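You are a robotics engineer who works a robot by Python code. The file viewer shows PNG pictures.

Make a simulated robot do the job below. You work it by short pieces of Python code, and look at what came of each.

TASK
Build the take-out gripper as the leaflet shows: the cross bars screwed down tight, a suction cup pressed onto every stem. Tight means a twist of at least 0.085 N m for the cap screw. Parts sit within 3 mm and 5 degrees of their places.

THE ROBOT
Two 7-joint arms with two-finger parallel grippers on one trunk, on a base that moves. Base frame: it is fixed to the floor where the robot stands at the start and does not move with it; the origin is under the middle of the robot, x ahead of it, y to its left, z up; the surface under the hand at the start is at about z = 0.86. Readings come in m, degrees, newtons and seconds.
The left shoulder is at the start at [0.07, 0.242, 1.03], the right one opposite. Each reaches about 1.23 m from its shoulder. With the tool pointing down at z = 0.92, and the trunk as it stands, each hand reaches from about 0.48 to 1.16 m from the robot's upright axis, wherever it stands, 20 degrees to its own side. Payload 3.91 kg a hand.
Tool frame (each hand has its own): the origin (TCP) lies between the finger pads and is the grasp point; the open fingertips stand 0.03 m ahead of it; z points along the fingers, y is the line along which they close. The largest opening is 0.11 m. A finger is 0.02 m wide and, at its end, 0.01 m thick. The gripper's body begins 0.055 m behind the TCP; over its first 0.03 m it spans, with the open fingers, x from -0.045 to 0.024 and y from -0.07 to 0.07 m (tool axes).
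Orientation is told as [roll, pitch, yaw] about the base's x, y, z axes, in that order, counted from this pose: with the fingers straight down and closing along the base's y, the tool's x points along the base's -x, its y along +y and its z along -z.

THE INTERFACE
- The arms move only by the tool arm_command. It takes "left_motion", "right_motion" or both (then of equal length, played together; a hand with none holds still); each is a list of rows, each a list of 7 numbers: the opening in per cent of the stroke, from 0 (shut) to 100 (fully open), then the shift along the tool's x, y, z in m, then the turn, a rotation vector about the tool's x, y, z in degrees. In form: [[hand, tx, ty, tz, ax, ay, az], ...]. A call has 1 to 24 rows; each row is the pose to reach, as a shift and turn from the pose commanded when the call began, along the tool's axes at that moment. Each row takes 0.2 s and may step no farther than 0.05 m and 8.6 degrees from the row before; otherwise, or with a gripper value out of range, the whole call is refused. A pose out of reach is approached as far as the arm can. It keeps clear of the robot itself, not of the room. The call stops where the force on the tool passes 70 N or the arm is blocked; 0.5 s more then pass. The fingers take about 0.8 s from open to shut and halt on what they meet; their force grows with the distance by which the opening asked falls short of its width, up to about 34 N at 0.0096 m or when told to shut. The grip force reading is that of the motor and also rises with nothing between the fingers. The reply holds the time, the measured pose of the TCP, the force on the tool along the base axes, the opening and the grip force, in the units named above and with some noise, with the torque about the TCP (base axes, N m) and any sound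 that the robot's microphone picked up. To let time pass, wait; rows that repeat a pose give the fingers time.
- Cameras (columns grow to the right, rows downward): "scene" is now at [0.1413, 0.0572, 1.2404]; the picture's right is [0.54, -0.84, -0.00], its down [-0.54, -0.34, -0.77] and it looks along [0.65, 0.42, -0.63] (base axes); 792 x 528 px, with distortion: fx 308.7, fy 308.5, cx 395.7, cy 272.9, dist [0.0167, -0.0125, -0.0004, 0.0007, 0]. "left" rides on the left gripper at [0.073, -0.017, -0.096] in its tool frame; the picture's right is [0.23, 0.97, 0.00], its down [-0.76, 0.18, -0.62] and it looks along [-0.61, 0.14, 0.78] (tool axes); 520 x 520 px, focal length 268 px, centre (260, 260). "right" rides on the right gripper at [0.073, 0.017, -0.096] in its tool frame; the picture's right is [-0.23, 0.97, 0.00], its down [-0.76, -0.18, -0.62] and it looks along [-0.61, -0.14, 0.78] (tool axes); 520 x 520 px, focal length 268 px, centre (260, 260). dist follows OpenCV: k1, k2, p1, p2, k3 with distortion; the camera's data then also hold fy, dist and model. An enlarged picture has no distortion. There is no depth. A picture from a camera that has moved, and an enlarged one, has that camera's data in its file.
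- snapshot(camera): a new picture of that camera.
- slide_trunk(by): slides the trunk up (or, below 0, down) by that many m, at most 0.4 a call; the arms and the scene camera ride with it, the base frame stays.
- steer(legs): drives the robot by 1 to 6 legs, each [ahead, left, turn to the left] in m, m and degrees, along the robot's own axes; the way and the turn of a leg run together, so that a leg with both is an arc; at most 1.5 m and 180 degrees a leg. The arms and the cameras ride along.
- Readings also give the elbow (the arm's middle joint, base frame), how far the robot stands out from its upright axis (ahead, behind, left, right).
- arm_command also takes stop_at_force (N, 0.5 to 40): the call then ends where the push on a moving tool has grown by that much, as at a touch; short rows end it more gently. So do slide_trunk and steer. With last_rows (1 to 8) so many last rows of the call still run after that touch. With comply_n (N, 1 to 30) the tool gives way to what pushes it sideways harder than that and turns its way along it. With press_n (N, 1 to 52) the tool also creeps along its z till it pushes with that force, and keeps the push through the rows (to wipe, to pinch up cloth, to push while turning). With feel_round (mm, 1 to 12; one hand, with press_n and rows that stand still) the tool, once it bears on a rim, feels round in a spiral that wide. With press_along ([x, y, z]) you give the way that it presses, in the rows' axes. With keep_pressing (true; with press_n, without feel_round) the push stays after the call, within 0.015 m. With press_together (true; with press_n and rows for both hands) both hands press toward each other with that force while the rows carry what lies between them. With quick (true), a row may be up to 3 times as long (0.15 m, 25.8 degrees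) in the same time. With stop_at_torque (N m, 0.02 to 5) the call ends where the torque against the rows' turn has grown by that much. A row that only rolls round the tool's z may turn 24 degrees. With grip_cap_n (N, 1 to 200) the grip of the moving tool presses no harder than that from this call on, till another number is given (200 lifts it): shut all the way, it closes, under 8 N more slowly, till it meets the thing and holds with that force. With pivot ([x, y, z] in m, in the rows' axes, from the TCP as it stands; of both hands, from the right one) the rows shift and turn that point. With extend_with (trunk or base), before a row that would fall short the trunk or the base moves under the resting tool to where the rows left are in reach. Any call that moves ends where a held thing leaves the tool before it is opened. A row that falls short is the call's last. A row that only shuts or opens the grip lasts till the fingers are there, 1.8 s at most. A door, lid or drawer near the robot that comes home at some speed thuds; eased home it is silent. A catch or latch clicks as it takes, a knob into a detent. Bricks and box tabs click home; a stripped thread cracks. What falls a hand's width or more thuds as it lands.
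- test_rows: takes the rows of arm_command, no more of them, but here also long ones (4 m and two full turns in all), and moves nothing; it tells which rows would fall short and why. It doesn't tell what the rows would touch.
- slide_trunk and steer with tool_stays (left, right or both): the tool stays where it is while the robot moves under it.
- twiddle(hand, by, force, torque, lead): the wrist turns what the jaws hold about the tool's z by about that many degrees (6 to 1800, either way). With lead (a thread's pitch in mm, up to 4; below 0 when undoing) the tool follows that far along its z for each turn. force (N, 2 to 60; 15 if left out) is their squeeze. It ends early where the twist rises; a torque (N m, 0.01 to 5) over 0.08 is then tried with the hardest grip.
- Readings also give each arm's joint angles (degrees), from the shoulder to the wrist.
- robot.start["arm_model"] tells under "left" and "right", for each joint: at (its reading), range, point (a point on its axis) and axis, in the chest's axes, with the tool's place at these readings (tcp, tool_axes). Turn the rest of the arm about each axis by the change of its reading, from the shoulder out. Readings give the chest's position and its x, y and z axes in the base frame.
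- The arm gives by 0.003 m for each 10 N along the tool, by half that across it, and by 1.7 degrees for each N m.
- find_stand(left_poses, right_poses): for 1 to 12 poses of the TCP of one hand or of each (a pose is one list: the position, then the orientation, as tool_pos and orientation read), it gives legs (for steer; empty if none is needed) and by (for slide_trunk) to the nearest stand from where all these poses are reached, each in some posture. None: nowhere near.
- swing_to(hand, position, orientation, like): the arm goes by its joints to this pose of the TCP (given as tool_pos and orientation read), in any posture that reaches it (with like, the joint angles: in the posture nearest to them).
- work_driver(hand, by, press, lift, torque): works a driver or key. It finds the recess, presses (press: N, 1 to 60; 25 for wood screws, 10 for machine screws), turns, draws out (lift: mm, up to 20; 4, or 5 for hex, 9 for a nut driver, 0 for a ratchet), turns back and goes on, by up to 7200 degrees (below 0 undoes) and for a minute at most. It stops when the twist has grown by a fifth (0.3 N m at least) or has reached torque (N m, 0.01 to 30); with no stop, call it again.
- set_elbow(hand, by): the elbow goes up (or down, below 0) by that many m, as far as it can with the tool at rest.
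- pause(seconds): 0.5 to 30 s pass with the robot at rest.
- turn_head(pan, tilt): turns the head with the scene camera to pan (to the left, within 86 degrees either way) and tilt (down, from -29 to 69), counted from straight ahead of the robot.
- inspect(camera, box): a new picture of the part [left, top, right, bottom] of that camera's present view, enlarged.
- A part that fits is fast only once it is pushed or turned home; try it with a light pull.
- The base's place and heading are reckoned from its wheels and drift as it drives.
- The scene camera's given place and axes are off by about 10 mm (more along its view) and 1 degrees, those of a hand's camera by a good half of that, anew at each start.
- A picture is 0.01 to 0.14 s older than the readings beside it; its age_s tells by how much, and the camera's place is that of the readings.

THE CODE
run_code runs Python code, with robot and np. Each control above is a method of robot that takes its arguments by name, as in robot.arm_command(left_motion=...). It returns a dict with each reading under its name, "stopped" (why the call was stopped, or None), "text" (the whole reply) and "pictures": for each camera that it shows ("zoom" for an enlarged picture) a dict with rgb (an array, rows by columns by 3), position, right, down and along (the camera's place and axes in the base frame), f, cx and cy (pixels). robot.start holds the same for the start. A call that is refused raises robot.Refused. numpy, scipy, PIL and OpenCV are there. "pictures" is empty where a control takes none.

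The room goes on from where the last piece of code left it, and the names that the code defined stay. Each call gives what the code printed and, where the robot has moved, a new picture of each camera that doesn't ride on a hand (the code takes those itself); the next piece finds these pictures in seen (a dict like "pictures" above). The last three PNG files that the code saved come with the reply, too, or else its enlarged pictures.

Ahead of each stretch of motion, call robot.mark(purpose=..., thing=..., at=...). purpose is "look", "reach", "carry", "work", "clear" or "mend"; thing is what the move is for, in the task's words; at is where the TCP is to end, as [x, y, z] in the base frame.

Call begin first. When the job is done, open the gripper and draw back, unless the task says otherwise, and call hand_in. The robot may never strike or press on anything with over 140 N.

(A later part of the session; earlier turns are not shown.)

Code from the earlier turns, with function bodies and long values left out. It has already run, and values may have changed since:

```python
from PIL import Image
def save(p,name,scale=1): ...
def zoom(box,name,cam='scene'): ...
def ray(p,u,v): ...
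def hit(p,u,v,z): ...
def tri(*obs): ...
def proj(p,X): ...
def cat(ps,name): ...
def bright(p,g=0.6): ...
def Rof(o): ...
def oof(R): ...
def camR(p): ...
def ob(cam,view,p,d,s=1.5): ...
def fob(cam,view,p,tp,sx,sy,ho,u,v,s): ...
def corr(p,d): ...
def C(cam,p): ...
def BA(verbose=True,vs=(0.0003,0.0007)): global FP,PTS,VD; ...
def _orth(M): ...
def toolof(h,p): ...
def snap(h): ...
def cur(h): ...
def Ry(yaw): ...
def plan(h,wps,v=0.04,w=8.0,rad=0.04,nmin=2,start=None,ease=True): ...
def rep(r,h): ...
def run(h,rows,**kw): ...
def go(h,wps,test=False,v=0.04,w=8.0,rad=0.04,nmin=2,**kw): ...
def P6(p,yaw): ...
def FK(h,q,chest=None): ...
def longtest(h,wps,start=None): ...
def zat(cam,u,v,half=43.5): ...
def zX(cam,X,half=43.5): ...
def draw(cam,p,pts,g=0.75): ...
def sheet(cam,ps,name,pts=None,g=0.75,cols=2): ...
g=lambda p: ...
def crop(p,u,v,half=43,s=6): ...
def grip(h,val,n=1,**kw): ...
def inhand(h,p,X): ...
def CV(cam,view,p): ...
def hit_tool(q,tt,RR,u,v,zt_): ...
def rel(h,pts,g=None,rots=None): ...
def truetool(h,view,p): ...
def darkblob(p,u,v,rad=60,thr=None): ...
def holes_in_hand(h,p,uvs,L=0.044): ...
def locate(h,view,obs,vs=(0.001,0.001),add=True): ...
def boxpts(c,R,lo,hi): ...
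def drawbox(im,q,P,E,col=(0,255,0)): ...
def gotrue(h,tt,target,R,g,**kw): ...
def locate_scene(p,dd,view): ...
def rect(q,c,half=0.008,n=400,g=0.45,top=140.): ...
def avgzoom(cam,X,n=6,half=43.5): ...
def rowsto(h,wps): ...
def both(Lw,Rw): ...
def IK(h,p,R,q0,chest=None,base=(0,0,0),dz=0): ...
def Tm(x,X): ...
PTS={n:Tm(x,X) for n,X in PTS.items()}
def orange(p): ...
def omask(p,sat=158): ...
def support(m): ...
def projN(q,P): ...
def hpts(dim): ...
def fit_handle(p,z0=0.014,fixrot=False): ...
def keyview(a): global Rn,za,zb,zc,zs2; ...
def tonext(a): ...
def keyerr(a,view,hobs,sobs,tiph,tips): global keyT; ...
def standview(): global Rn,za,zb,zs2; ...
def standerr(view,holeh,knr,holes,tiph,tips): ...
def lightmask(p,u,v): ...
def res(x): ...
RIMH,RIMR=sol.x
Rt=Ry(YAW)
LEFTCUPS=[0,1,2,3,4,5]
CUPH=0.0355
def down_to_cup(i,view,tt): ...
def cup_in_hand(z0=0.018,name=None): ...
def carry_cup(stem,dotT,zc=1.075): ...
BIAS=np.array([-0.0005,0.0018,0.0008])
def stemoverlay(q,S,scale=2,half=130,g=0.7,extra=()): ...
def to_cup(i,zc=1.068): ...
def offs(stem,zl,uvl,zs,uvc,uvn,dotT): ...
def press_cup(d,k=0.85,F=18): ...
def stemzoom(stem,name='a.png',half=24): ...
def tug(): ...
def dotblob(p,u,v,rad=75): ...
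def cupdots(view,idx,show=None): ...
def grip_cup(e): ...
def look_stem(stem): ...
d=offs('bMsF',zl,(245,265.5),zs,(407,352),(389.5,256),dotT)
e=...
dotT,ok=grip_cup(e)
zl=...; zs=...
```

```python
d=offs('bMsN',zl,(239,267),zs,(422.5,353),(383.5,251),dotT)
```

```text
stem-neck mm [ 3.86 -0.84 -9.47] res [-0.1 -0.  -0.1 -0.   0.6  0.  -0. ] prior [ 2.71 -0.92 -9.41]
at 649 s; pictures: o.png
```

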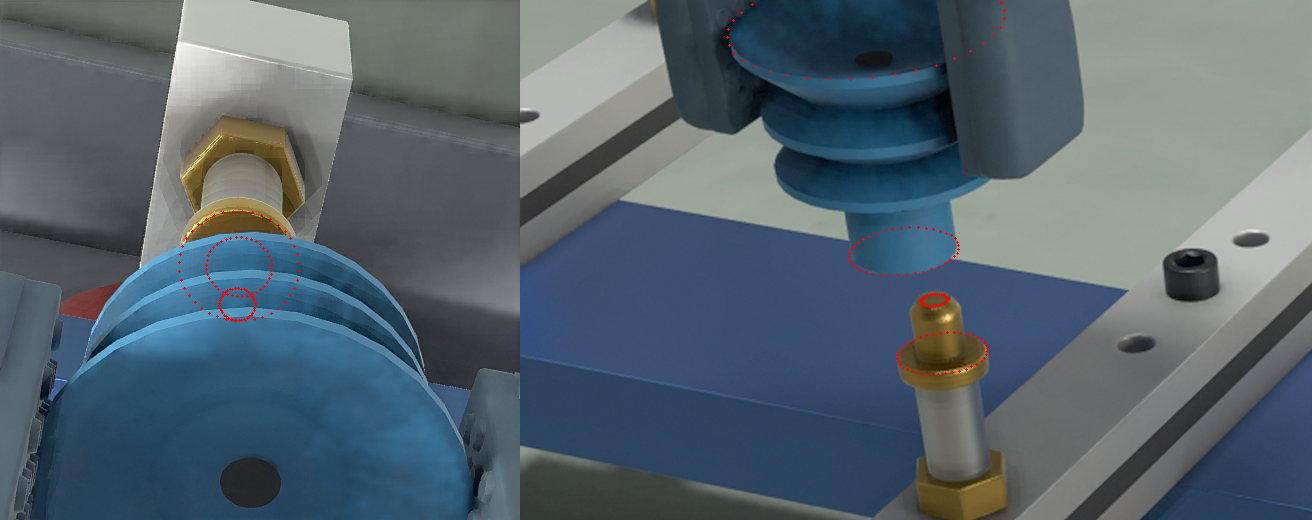

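```python
r=press_cup(d,k=0.8); z=stemzoom('bMsN')
```

```text
left t 651.9 stop: stopped in row 12 (left hand): the force on the tool changed by as much as was asked; the commanded pose now lies on the row's line, as far along as the tool got | cam-tcp [0.4555 0.4245 1.0258] [-0.16 -0.18 10.2 ] | read [0.4555, 0.4252, 1.0255] [-0.2, -0.3, 10.2] F [-1.6, 0.1, 2.3] T [-0.07, -0.01, 0.03] w 0.0381 gf 33.9 J [0.6, 120.1, 12.3, 133.4, 120.1, -77.7, 53.5]
    left joints allow a turn about the tool's z of: [230.0, -130.0] / heard: snap / stops so far: 1 / stopped in row 12 (left hand): the force on the tool changed by as much as was asked; the commanded pose now lies on the row's line, as far along as the tool got
at 652 s; pictures: scene, a.png
```

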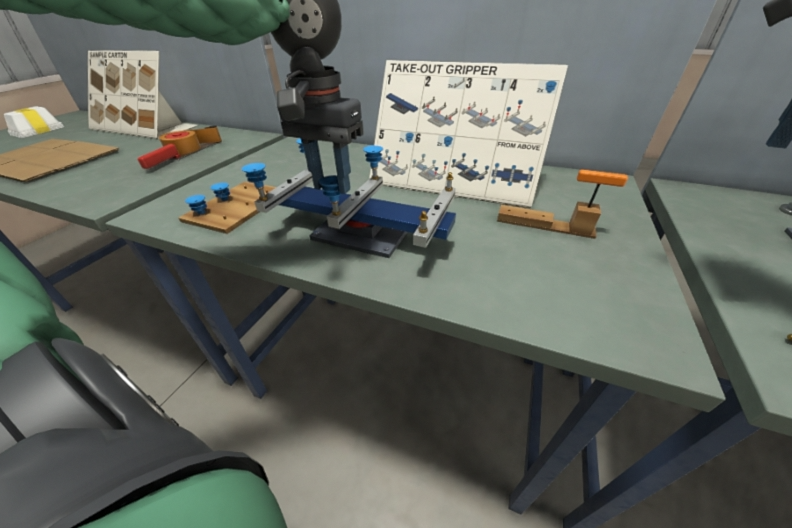

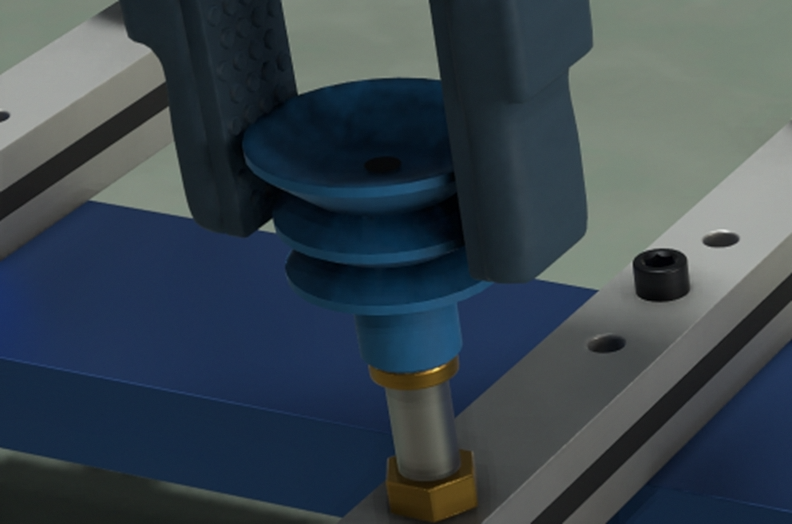

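```python
if tug():
    r=to_cup(2,zc=1.07)
    tt,RR=cupdots('l26',LEFTCUPS); e=RR.T@(PTS['cup2']-tt); print(e*1000)
    if np.hypot(*e[:2])<0.005:
        tt,RR,e=down_to_cup(2,'l27',tt)
sheet('left',[snap('left')],'b.png',cols=1,pts=[PTS['cup%d'%i] for i in LEFTCUPS])
z1=zoom([230,120,410,240],'a.png')
```

```text
left t 653.1 stop: stopped in row 4 (left hand): the force on the tool changed by as much as was asked; the commanded pose now lies on the row's line, as far along as the tool got | cam-tcp [0.4555 0.4246 1.0258] [-0.18 -0.13 10.19] | read [0.4555, 0.4252, 1.0255] [-0.2, -0.2, 10.2] F [-1.2, -0.7, -1.8] T [-0.07, 0.0, 0.02] w 0.0381 gf 33.7 J [0.6, 120.1, 12.3, 133.4, 120.2, -77.8, 53.5]
    left joints allow a turn about the tool's z of: [230.0, -130.0] / stops so far: 1 / stopped in row 4 (left hand): the force on the tool changed by as much as was asked; the commanded pose now lies on the row's line, as far along as the tool got
fast: True
left t 654.1 stop: None | cam-tcp [0.4559 0.4239 1.0255] [-0.26 -0.07 10.15] | read [0.4559, 0.4255, 1.0259] [-0.2, -0.2, 10.2] F [-0.4, 1.0, -0.1] T [-0.02, 0.03, -0.03] w 0.0551 gf 0.0 J [0.6, 120.1, 12.3, 133.3, 120.2, -77.8, 53.4]
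    left joints allow a turn about the tool's z of: [230.0, -130.0] / stops so far: 1
left t 657.6 stop: None | cam-tcp [0.4606 0.8073 0.9666] [ 0.   -0.17 10.69] | read [0.4608, 0.8095, 0.9665] [0.1, -0.4, 10.7] F [0.8, 0.5, 0.0] T [0.02, 0.02, -0.02] w 0.0551 gf 0.2 J [36.1, 111.2, -37.2, 105.2, 106.3, -85.7, 12.5]
    left joints allow a turn about the tool's z of: [180.0, -190.0] / stops so far: 1
  cup 0 True [ 226.  244. 3585.] 2539
  cup 2 True [ 233.  248. 1512.] 1493
locate l26 res [ 0.2  0.1 -0.  -0.1] true-cam [-0.06  3.53 -0.29] [0.4605 0.8108 0.9663] [ 0.01 -0.18 10.69]
[-3.6534 -2.2405 63.9583]
left t 659.1 stop: None | cam-tcp [0.4657 0.8069 0.9203] [ 0.12  0.02 10.68] | read [0.4662, 0.8081, 0.9192] [0.1, -0.1, 10.7] F [0.9, 0.6, -0.5] T [0.01, 0.02, 0.01] w 0.0531 gf 0.0 J [35.1, 110.0, -40.4, 106.0, 104.4, -81.8, 13.3]
    left joints allow a turn about the tool's z of: [180.0, -190.0] / stops so far: 1
  cup 0 True [ 239.  260. 6631.] 4815
  cup 2 True [ 247.  262. 2275.] 2399
locate l27 res [-0.2 -0.   0.3  0. ] true-cam [-0.57  1.27 -0.61] [0.4652 0.8082 0.9197] [ 0.12  0.02 10.68]
cup in tool [ 0.2259  1.1818 17.3229]
a.png 4.38 times; it has an f, cx and cy of its own (524, 792, 3)
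at 659 s; pictures: scene, b.png, a.png
```

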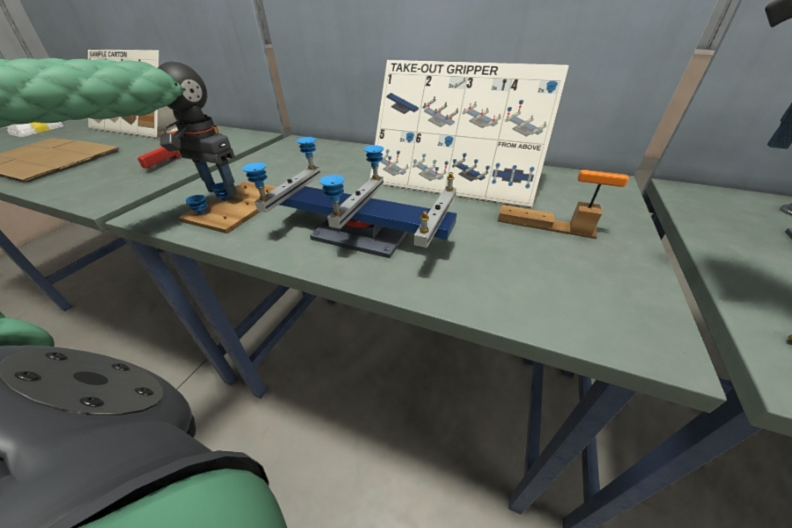

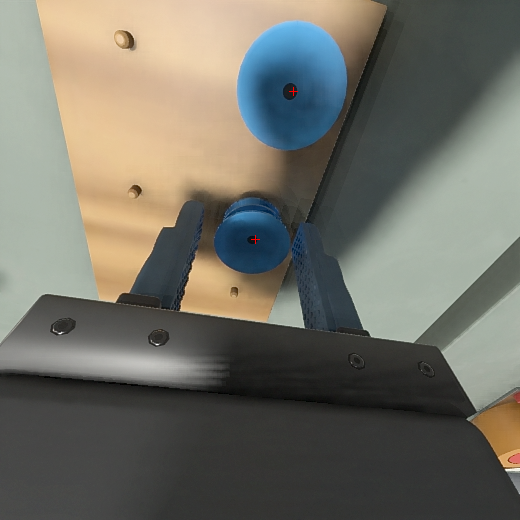

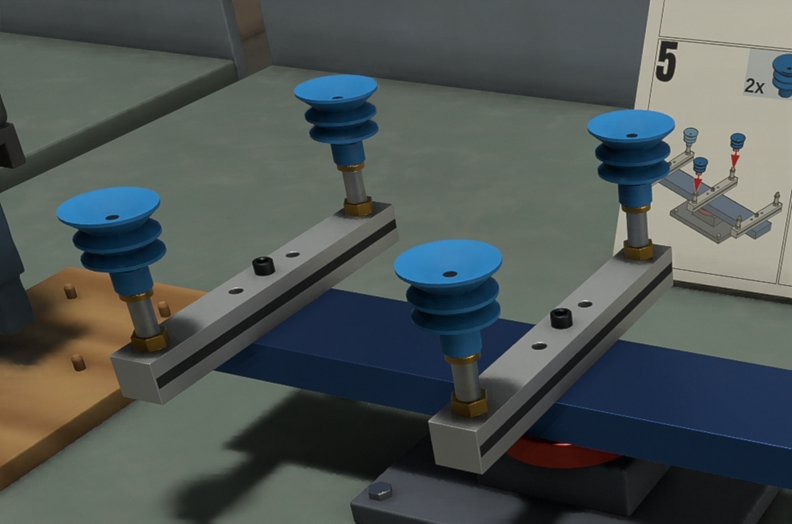

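```python
dotT,ok=grip_cup(e)
print(ok,PTS['leafI'],PTS['leafIL'])
def carry_wps(stem,dotT,zc):
    t,R=cur('left'); S=PTS[stem]; neck=dotT+[0,0,CUPH-RIMH]; T=S-Rt@neck-BIAS
    return [(t+[0,0,.03],R,0),((t[0],t[1],zc),R,0),((T[0],T[1],zc),Rt,0),(T+[0,0,.013],Rt,0)],T
wps,T=carry_wps('bRsF',dotT,1.083)
rows=go('left',wps,test=True,v=0.038,rad=[0.005,0.06,0.03])
```

```text
left t 659.9 stop: None | cam-tcp [0.466  0.8071 0.9205] [ 0.22  0.06 10.7 ] | read [0.4665, 0.8083, 0.9194] [0.2, 0.0, 10.7] F [0.3, 2.8, 0.5] T [0.13, -0.05, 0.0] w 0.0379 gf 34.0 J [35.1, 110.0, -40.3, 106.0, 104.3, -82.0, 13.4]
    left joints allow a turn about the tool's z of: [180.0, -190.0] / stops so far: 1
dot [ 0.7155 -0.1313 17.3229] (np.float64(260.48643006263046), np.float64(254.68058455114823), np.int32(958))
True [0.8272 0.1744 0.8721] [0.7473 0.5677 0.8705]
21 every row is in reach
at 660 s; pictures: scene, 1265_zoom.png
```

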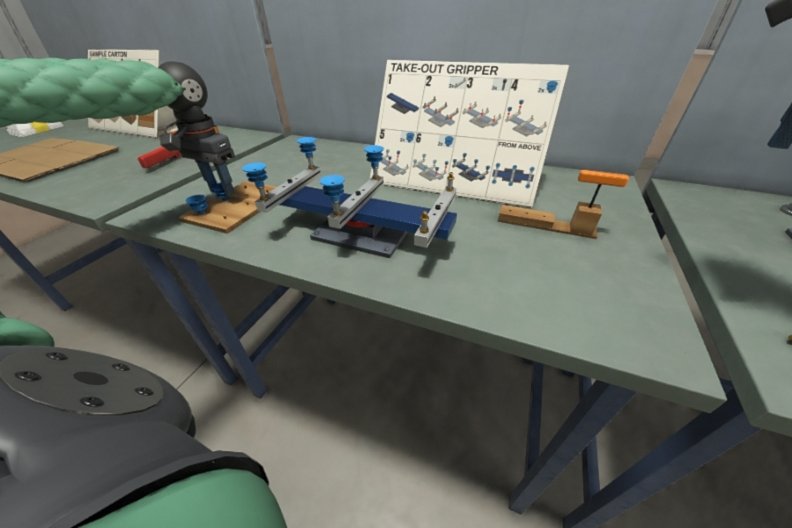

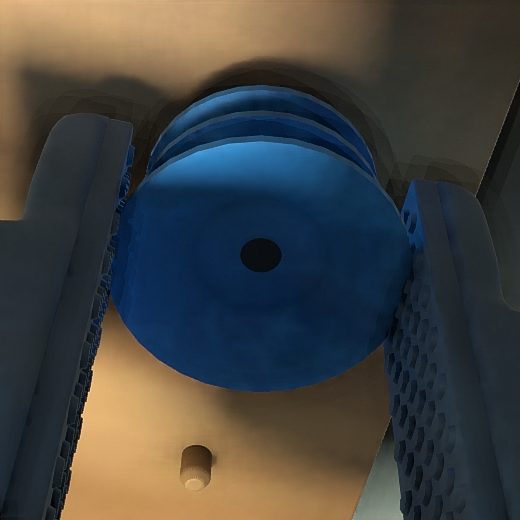

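```python
LEFTCUPS.remove(2)
robot.mark(purpose='carry',thing='suction cup',at=[float(x) for x in T-[0,0,.009]])
r=run('left',rows)
zl,zs=look_stem('bRsF')
```

```text
left t 664.9 stop: None | cam-tcp [0.6419 0.2957 1.0429] [ 0.06  0.2  10.69] | read [0.6414, 0.2962, 1.0429] [0.1, 0.0, 10.7] F [0.0, 0.6, -0.4] T [0.01, 0.02, -0.01] w 0.0379 gf 34.0 J [-33.2, 135.9, 41.5, 113.0, 123.8, -74.8, 58.0]
    left joints allow a turn about the tool's z of: [240.0, -120.0] / stops so far: 1
at 665 s; pictures: scene, a.png, c.png
```

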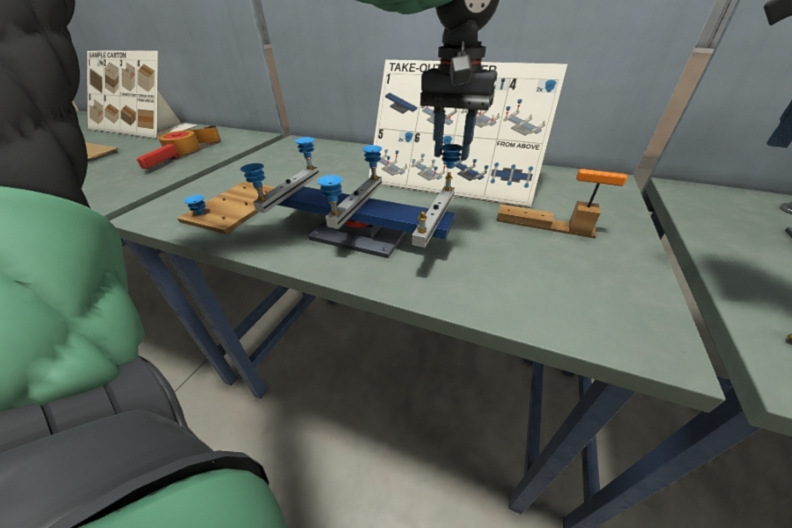

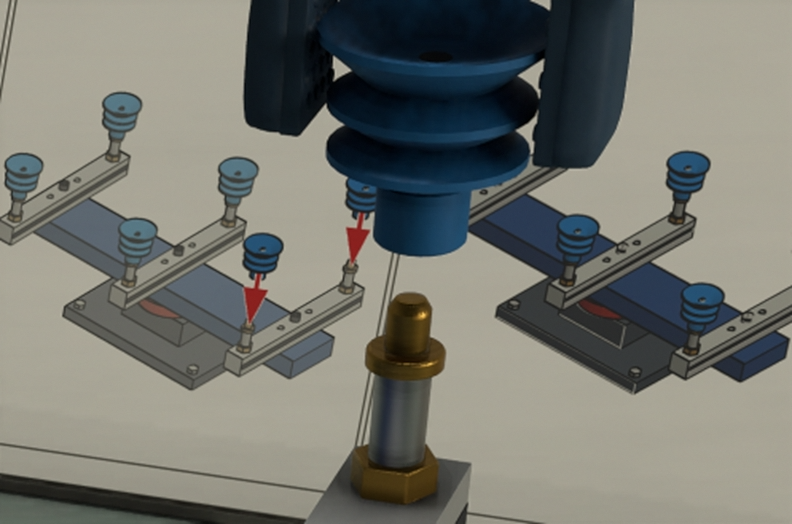

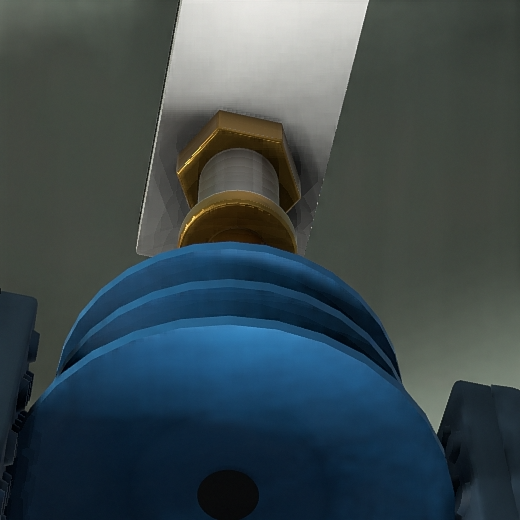

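```python
d=offs('bRsF',zl,(238,258.5),zs,(406,349.5),(420.5,238),dotT)
za=robot.inspect(camera='scene',box=[170,130,350,250])['pictures']['zoom']; zb=robot.inspect(camera='scene',box=[290,150,470,270])['pictures']['zoom']
sheet('scene',[za,zb],'b.png',pts=[PTS[k] for k in ['cup0','trayNL','trayNR','headL','headM','headR','bolt1','bolt2','bolt3','cRN','cRF','cLN','bRsN','baseRN']])
```

```text
stem-neck mm [  1.64   1.2  -11.69] res [ 0.8 -0.   0.8  0.1  0.2 -0.3  0.1] prior [  1.22   1.8  -11.82]
at 665 s; pictures: o.png, b.png
```

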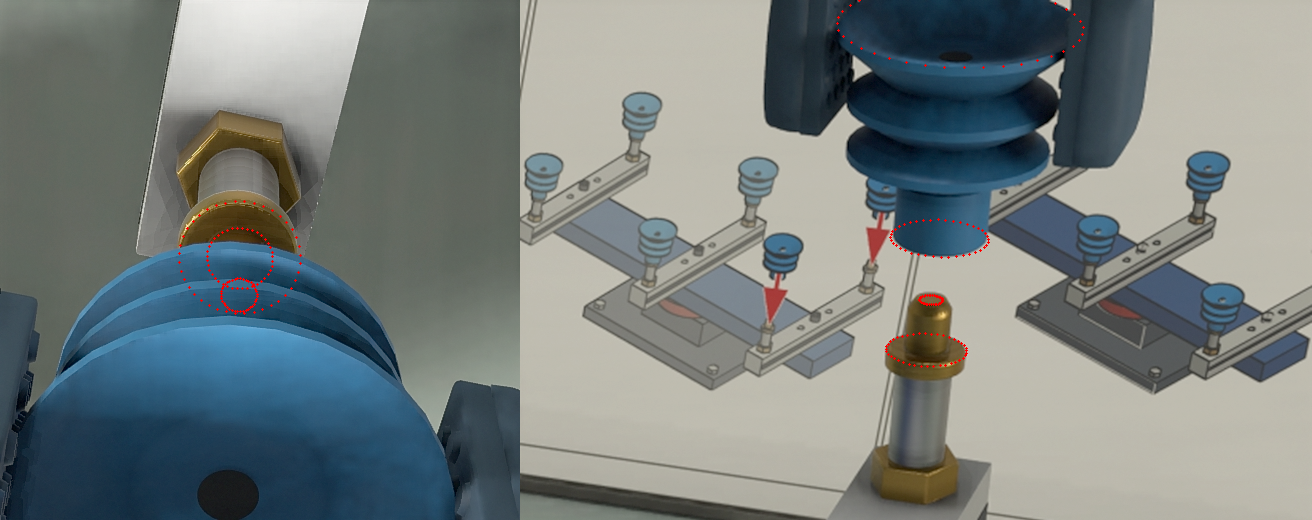

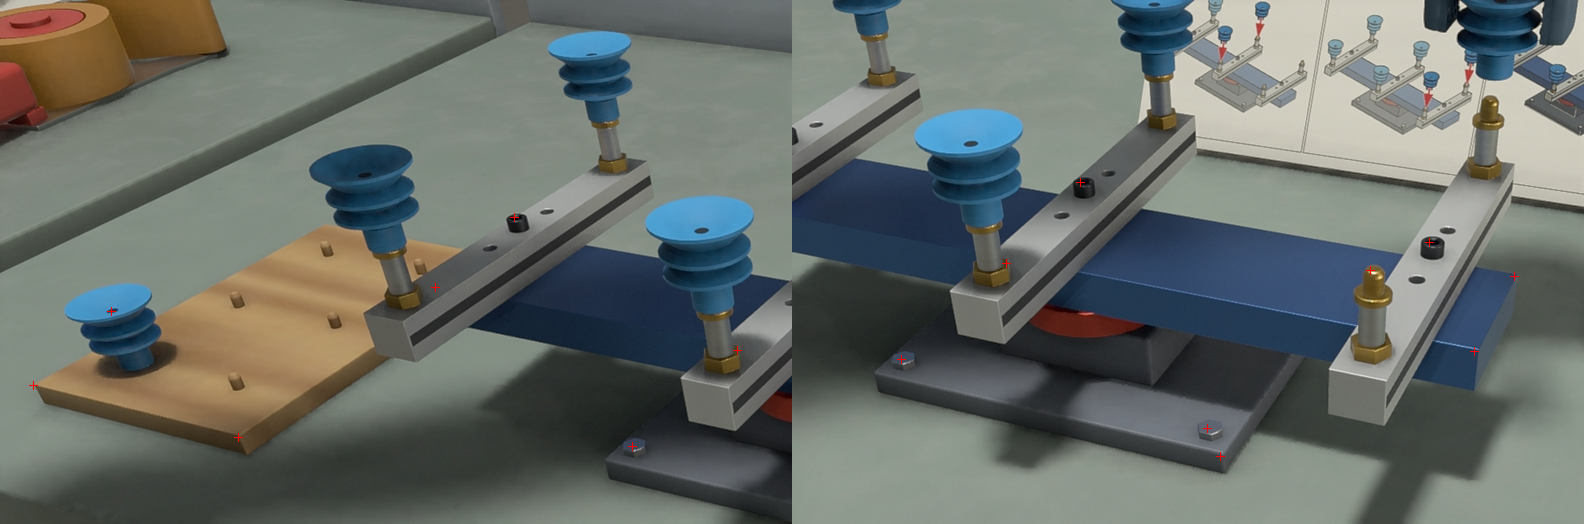

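```python
r=press_cup(d,k=0.8); z=stemzoom('bRsF')
```

```text
left t 667.3 stop: stopped in row 9 (left hand): the force on the tool changed by as much as was asked; the commanded pose now lies on the row's line, as far along as the tool got | cam-tcp [0.645  0.2986 1.0323] [ 0.09 -0.22 10.79] | read [0.6438, 0.2992, 1.0329] [-0.1, -0.4, 10.7] F [1.2, -0.4, 0.3] T [0.02, -0.01, 0.01] w 0.0379 gf 34.3 J [-34.2, 135.4, 41.5, 113.4, 122.4, -74.1, 58.4]
    left joints allow a turn about the tool's z of: [240.0, -120.0] / stops so far: 1 / stopped in row 9 (left hand): the force on the tool changed by as much as was asked; the commanded pose now lies on the row's line, as far along as the tool got
at 667 s; pictures: scene, a.png
```

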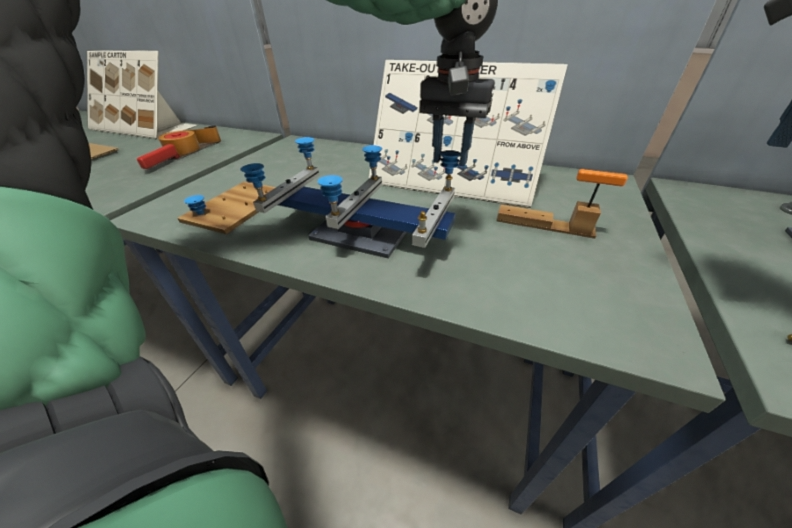

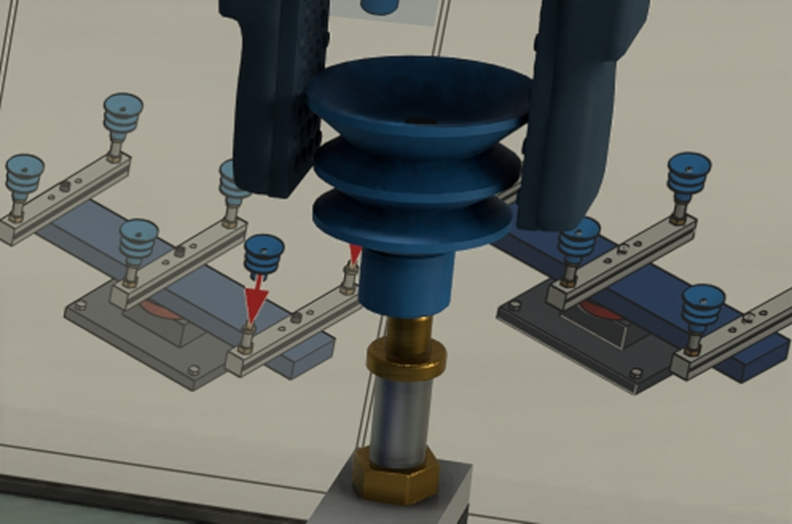

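```python
zl2=zX('left',PTS['bRsF']-[0,0,.02]); 
Image.fromarray(np.hstack([(255*(zl['rgb']/255.)**.7).astype(np.uint8),(255*(zl2['rgb']/255.)**.7).astype(np.uint8)])).save('c.png')
p,dT,b=cup_in_hand(z0=dotT[2]); print(dT*1000,dotT*1000)
```

```text
[ 0.9402 -0.169  17.3229] [ 0.7155 -0.1313 17.3229]
at 667 s; pictures: c.png
```

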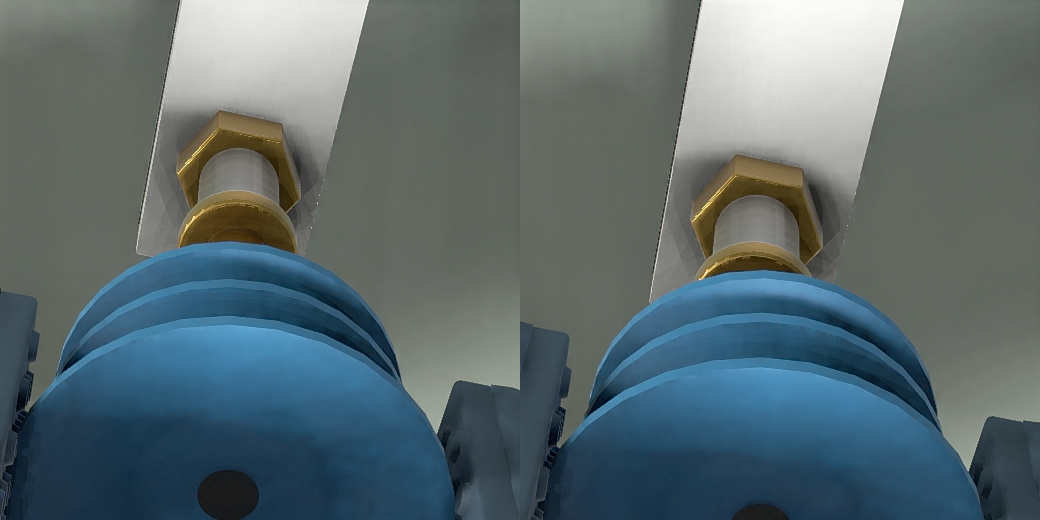

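```python
d=offs('bRsF',zl2,(754-520,241+72),z,(407,349.5),(404.5,299),dT)
```

```text
stem-neck mm [-0.89 -1.76  0.53] res [ 0.1 -0.   0.   0.1  0.5 -0.3  0.9] prior [-1.91 -1.11 -1.25]
at 667 s; pictures: o.png
```

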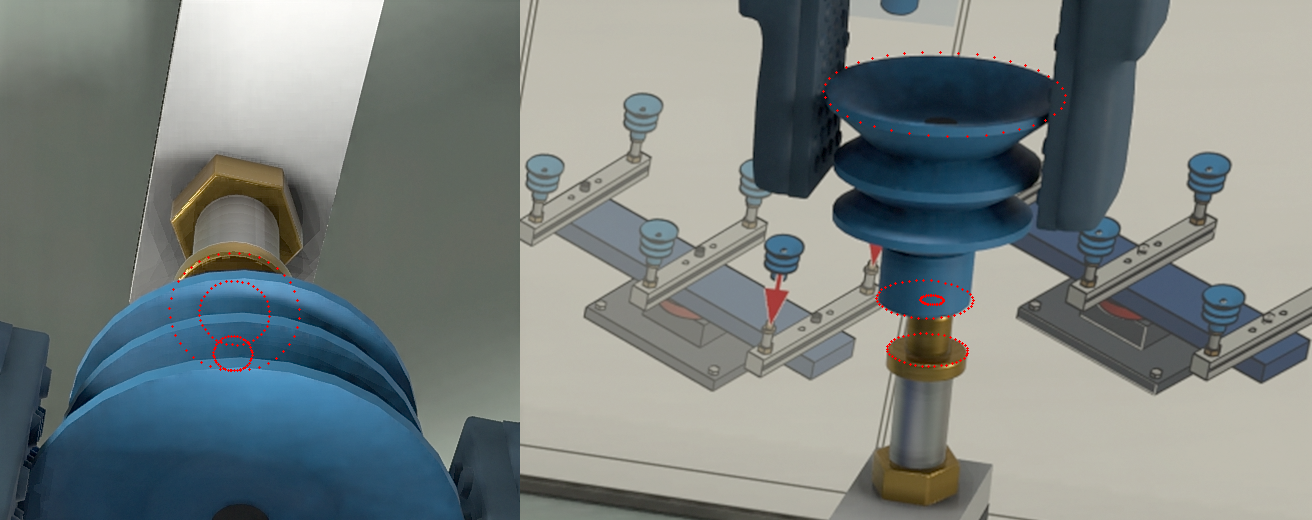

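```python
t,R=cur('left')
robot.mark(purpose='mend',thing='suction cup',at=[float(x) for x in t+[d[0],d[1],.001]])
r=run('left',rel('left',[(-.0003,-.0006,.0008),(-.0006,-.0012,.001)]))
zl2=zX('left',PTS['bRsF']-[0,0,.02]); save(zl2,'c.png'); z=stemzoom('bRsF')
```

```text
left t 668.0 stop: None | cam-tcp [0.643  0.297  1.0311] [ 0.02 -0.2  10.63] | read [0.6443, 0.2979, 1.0322] [0.0, -0.4, 10.7] F [0.4, 0.5, 0.8] T [0.03, -0.02, 0.01] w 0.0379 gf 34.4 J [-34.2, 135.5, 41.6, 113.5, 122.5, -74.1, 58.5]
    left joints allow a turn about the tool's z of: [240.0, -120.0] / stops so far: 1
at 668 s; pictures: scene, c.png, a.png
```

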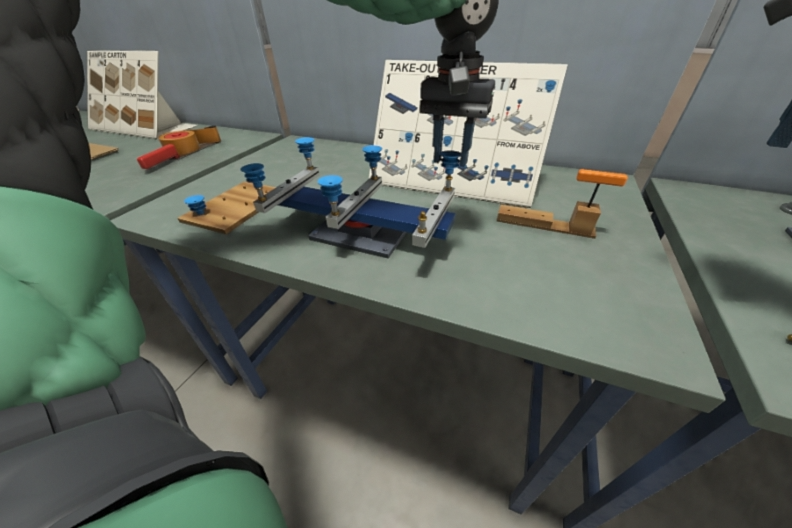

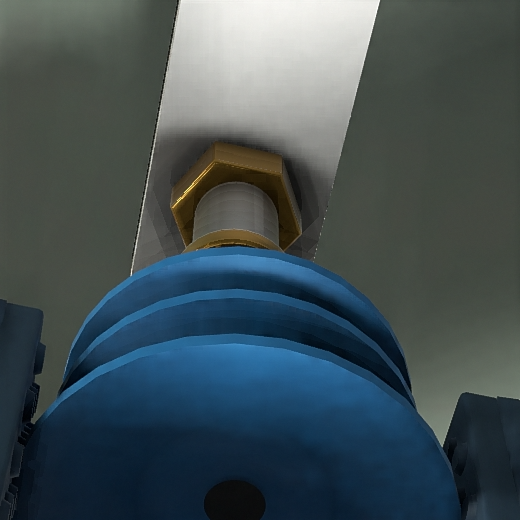

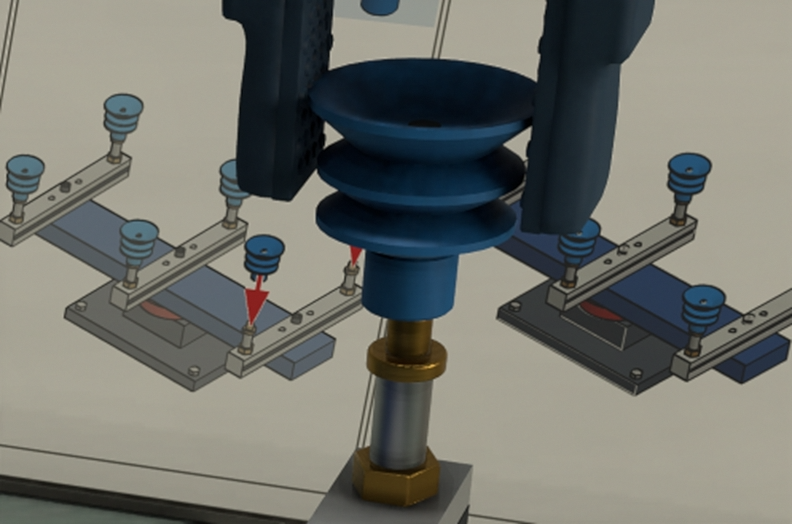

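```python
d=offs('bRsF',zl2,(234,229+72),z,(407,350),(408.5,301.5),dT)
if np.hypot(*d[:2])<0.0011:
    t,R=cur('left'); robot.mark(purpose='work',thing='suction cup',at=[float(x) for x in t-[0,0,.009]])
    r=run('left',rel('left',[(d[0]*.3,d[1]*.3,-.002*k) for k in range(1,9)]),stop_at_force=18)
    z=stemzoom('bRsF')
```

```text
stem-neck mm [ 0.29 -0.54  0.23] res [ 0.3  0.   0.3  0.   0.1 -0.6  0.1] prior [ 0.01  0.56 -0.01]
left t 670.6 stop: stopped in row 8 (left hand): the force on the tool changed by as much as was asked; the commanded pose now lies on the row's line, as far along as the tool got | cam-tcp [0.643  0.2963 1.0225] [ 0.3  -0.3  10.75] | read [0.6433, 0.297, 1.0239] [0.4, -0.4, 10.7] F [-3.9, -3.4, 1.0] T [0.02, 0.04, 0.0] w 0.0379 gf 33.4 J [-34.5, 135.7, 41.1, 113.8, 122.0, -73.3, 58.8]
    left joints allow a turn about the tool's z of: [240.0, -120.0] / heard: snap / stops so far: 1 / stopped in row 8 (left hand): the force on the tool changed by as much as was asked; the commanded pose now lies on the row's line, as far along as the tool got
at 671 s; pictures: scene, o.png, a.png
```

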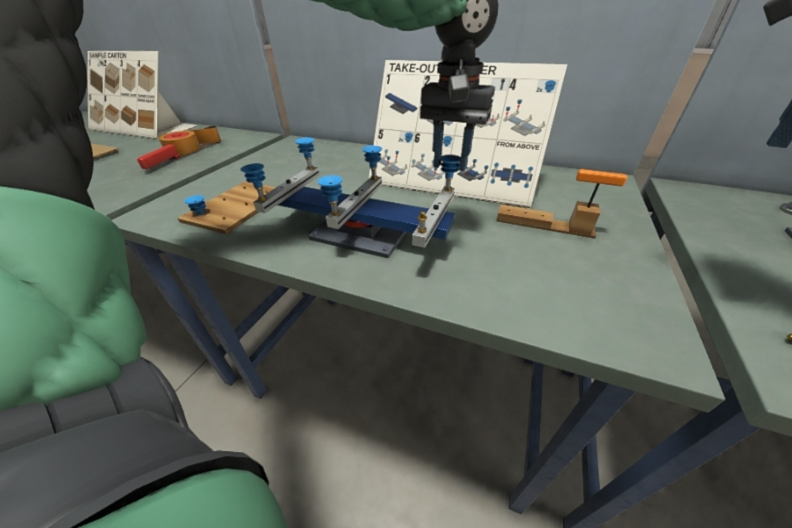

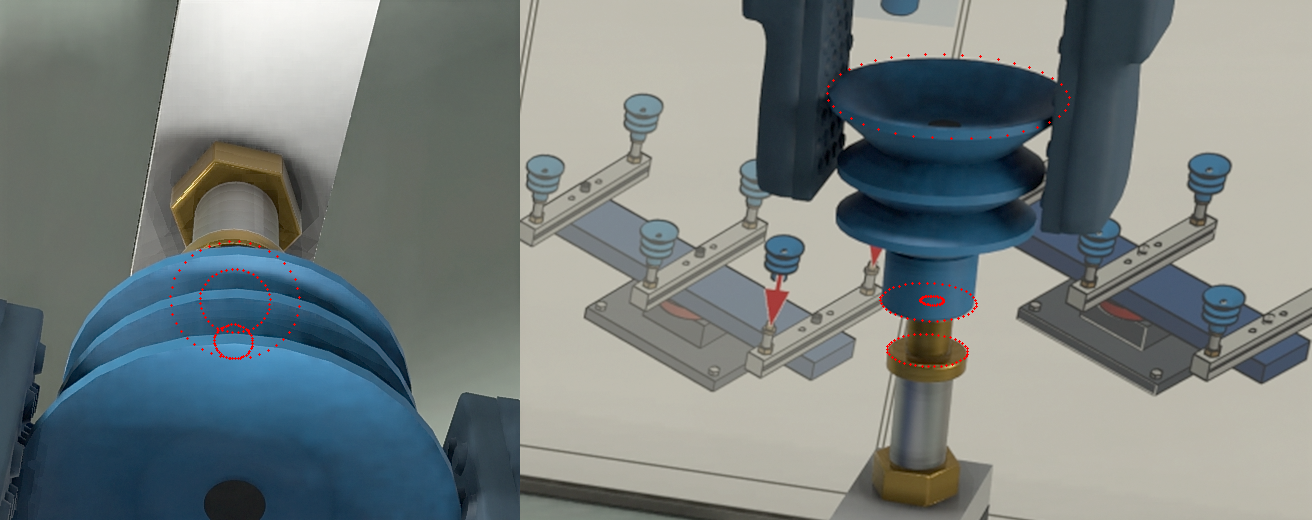

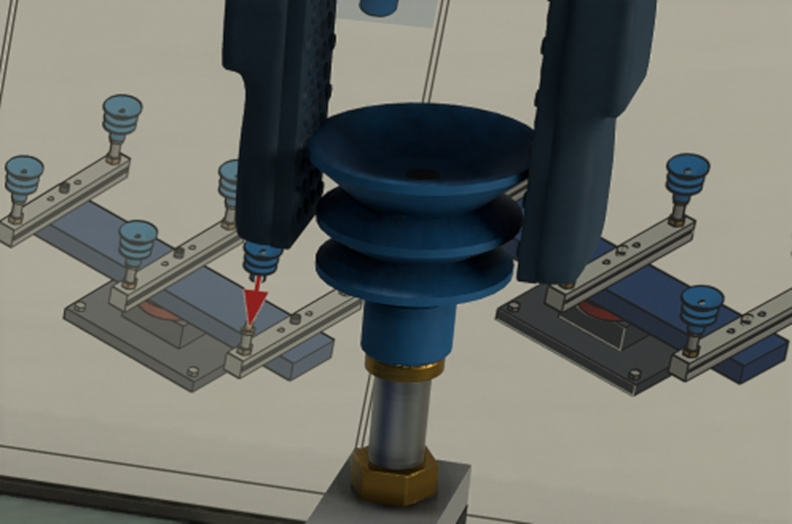

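```python
if tug():
    r=to_cup(0,zc=1.072)
    tt,RR=cupdots('l28',LEFTCUPS); e=RR.T@(PTS['cup0']-tt); print(e*1000)
    if np.hypot(*e[:2])<0.0055:
        tt,RR,e=down_to_cup(0,'l29',tt)
sheet('left',[snap('left')],'b.png',cols=1,pts=[PTS['cup%d'%i] for i in LEFTCUPS])
z1=zoom([230,110,470,270],'a.png')
```

```text
left t 671.8 stop: stopped in row 4 (left hand): the force on the tool changed by as much as was asked; the commanded pose now lies on the row's line, as far along as the tool got | cam-tcp [0.6428 0.2961 1.0225] [ 0.4  -0.35 10.76] | read [0.6431, 0.2969, 1.0239] [0.4, -0.4, 10.6] F [-2.3, 0.0, 1.5] T [0.05, 0.04, -0.01] w 0.0379 gf 33.7 J [-34.5, 135.8, 41.0, 113.8, 121.9, -73.3, 58.9]
    left joints allow a turn about the tool's z of: [240.0, -120.0] / stops so far: 1 / stopped in row 4 (left hand): the force on the tool changed by as much as was asked; the commanded pose now lies on the row's line, as far along as the tool got
fast: True
left t 672.6 stop: None | cam-tcp [0.6437 0.296  1.0233] [ 0.17  0.24 10.68] | read [0.6442, 0.2987, 1.0243] [0.1, 0.2, 10.7] F [-0.3, 0.6, -0.1] T [0.01, 0.0, 0.01] w 0.0551 gf 0.1 J [-34.7, 135.8, 41.1, 113.5, 122.4, -73.5, 58.5]
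    left joints allow a turn about the tool's z of: [240.0, -120.0] / stops so far: 1
left t 680.2 stop: None | cam-tcp [0.3995 0.7986 0.9601] [-0.04 -0.1  10.52] | read [0.4004, 0.7997, 0.9602] [0.1, -0.2, 10.5] F [1.0, -0.3, 0.2] T [0.03, -0.03, -0.02] w 0.0551 gf 0.1 J [47.4, 115.9, -48.5, 111.6, 106.5, -84.9, 11.9]
    left joints allow a turn about the tool's z of: [180.0, -190.0] / stops so far: 1
  cup 0 True [ 247.  264. 1712.] 1679
locate l28 res [ 0.1 -0. ] true-cam [-0.61  1.02 -0.12] [0.3989 0.7996 0.96  ] [-0.04 -0.1  10.52]
[ 3.555  -2.5901 57.6686]
left t 682.3 stop: None | cam-tcp [0.3969 0.7934 0.9212] [-0.22 -0.07 10.49] | read [0.3972, 0.7952, 0.9225] [0.0, -0.1, 10.5] F [-0.3, -0.9, -0.5] T [0.03, 0.01, -0.03] w 0.0529 gf 0.0 J [47.0, 115.9, -52.2, 113.0, 105.1, -80.9, 12.5]
    left joints allow a turn about the tool's z of: [180.0, -190.0] / stops so far: 1
  cup 0 True [ 231.  254. 2254.] 2366
locate l29 res [0.1 0. ] true-cam [-0.39  2.43  0.34] [0.3965 0.7958 0.9216] [-0.21 -0.07 10.49]
cup in tool [ 0.3686  0.7572 19.2403]
a.png 3.29 times; it has an f, cx and cy of its own (524, 792, 3)
at 682 s; pictures: scene, b.png, a.png
```

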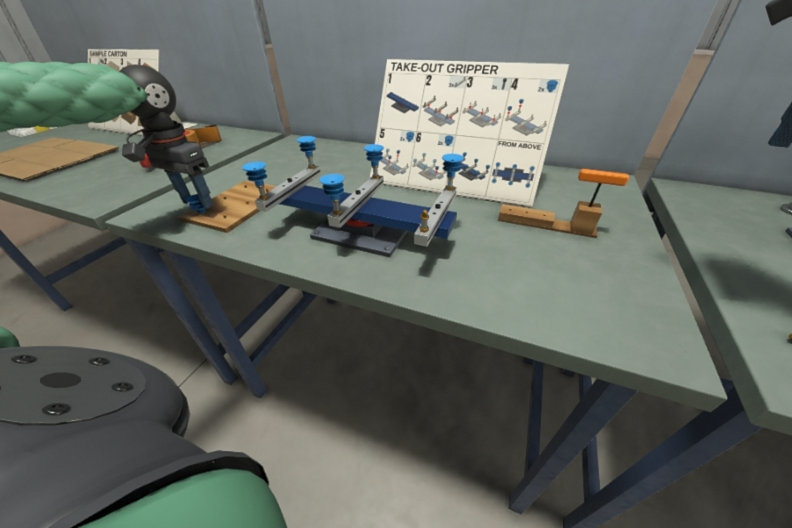

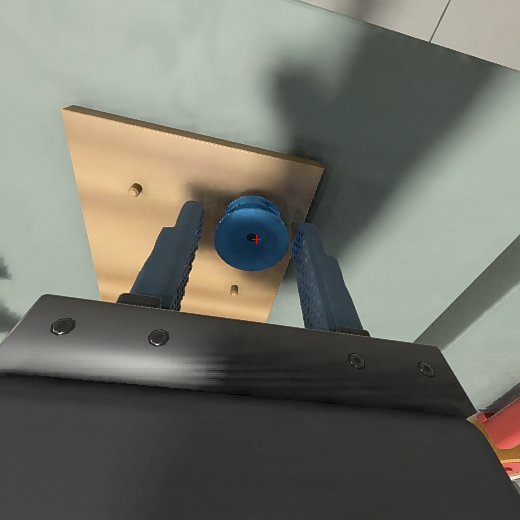

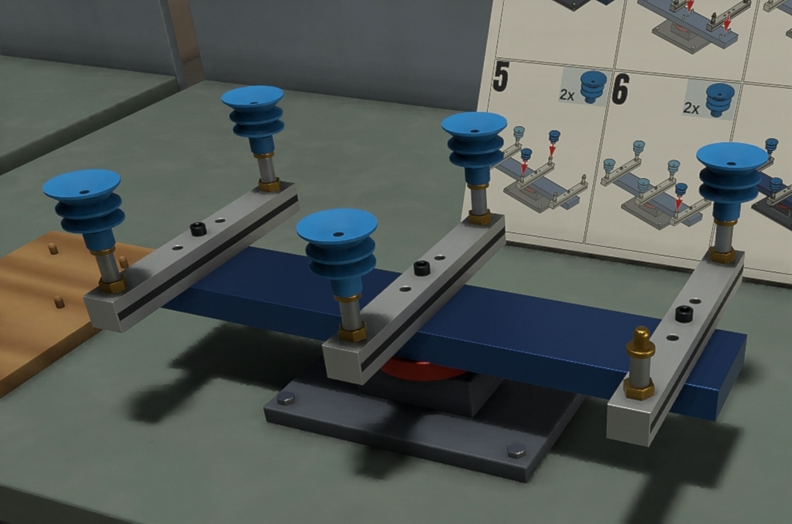

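```python
dotT,ok=grip_cup(e)
wps,T=carry_wps('bRsN',dotT,1.088)
rows=go('left',wps,test=True,v=0.038,rad=[0.005,0.06,0.03])
print(ok,robot.test_rows(left_motion=rows+[[0]+list(np.array(rows[-1][1:])+[0,0,.028,0,0,0])])['text'])
```

```text
left t 683.4 stop: None | cam-tcp [0.3973 0.7946 0.922 ] [-0.19 -0.02 10.57] | read [0.3984, 0.795, 0.9229] [0.0, -0.1, 10.5] F [0.3, 0.4, 0.3] T [0.01, -0.01, -0.01] w 0.0381 gf 33.8 J [47.0, 115.9, -52.2, 113.0, 105.2, -80.9, 12.4]
    left joints allow a turn about the tool's z of: [180.0, -190.0] / stops so far: 1
dot [ 0.7787 -0.1417 19.2403] (np.float64(260.75342465753425), np.float64(254.28240252897785), np.int32(949))
21 every row is in reach
True every row is in reach
at 683 s; pictures: scene, 1340_zoom.png
```

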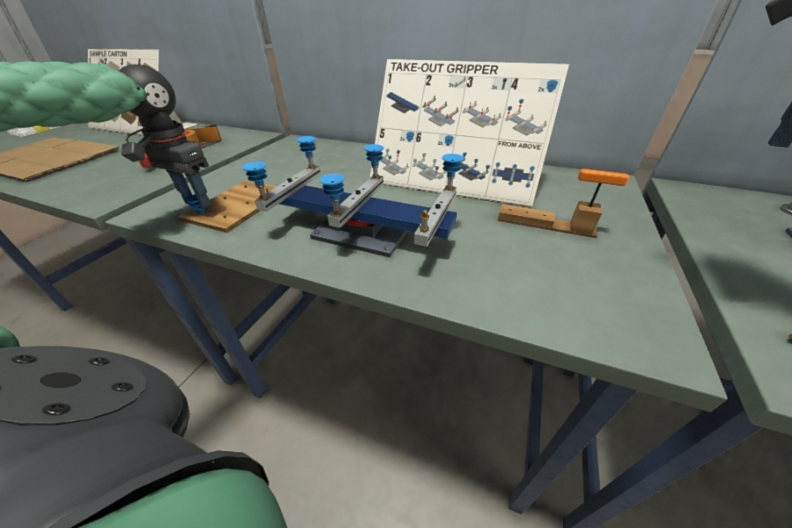

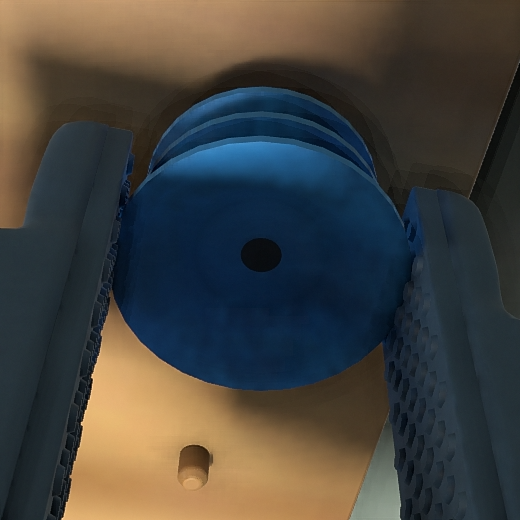

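```python
LEFTCUPS.remove(0)
robot.mark(purpose='carry',thing='suction cup',at=[float(x) for x in T-[0,0,.009]])
r=run('left',rows)
zl,zs=look_stem('bRsN')
```

```text
left t 688.7 stop: None | cam-tcp [0.4817 0.2676 1.0447] [-0.   -0.02 10.48] | read [0.4829, 0.2675, 1.0461] [0.0, -0.1, 10.5] F [0.2, 0.1, -0.9] T [0.0, -0.02, -0.03] w 0.0381 gf 33.1 J [-19.0, 133.3, 36.6, 132.3, 127.3, -70.7, 67.5]
    left joints allow a turn about the tool's z of: [250.0, -110.0] / stops so far: 1
at 689 s; pictures: scene, a.png, c.png
```

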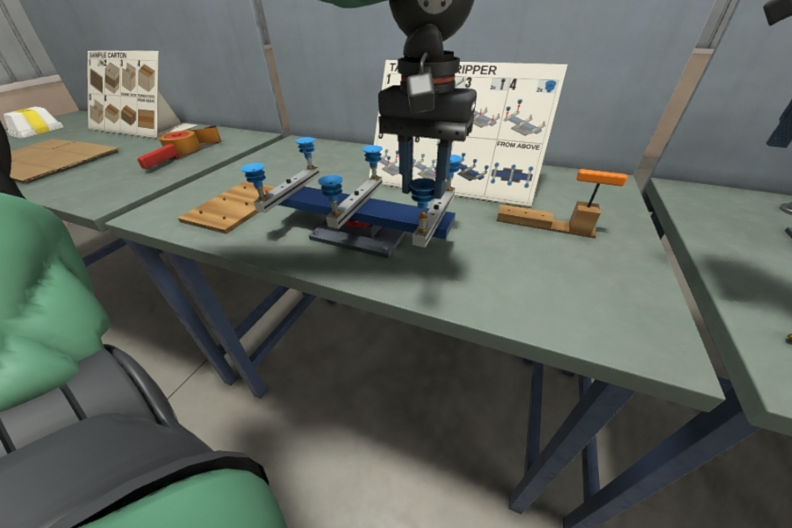

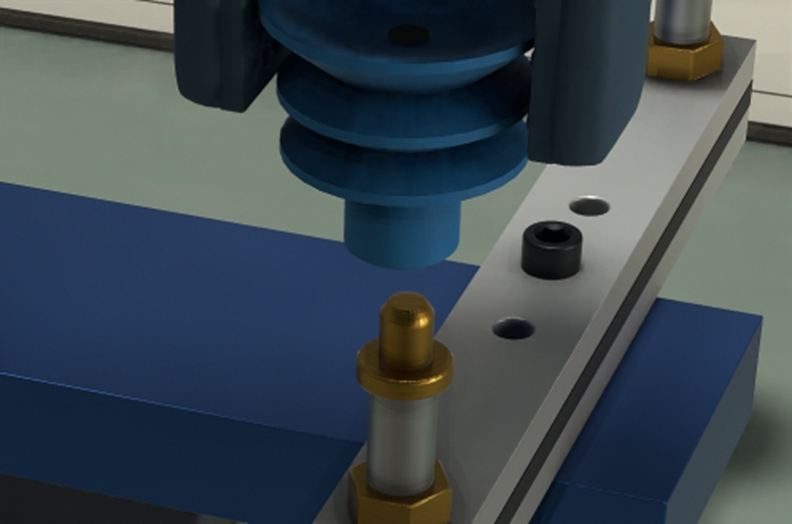

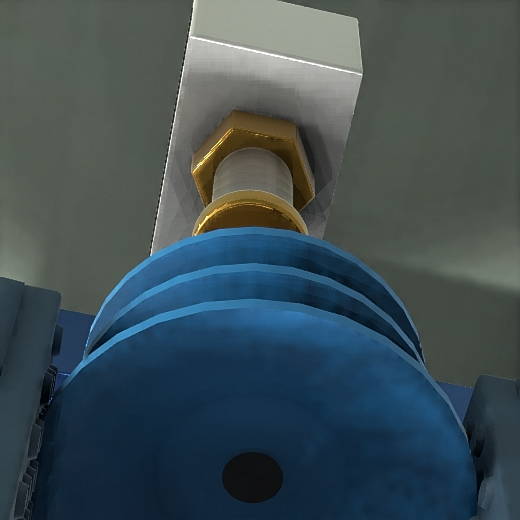

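```python
d=offs('bRsN',zl,(250,257.5),zs,(405,360),(401.5,241),dotT)
```

```text
stem-neck mm [  3.74   0.48 -11.62] res [ 0.8 -0.1  0.8 -0.  -0.2  0.4  0. ] prior [  4.21  -0.24 -11.65]
at 689 s; pictures: o.png
```

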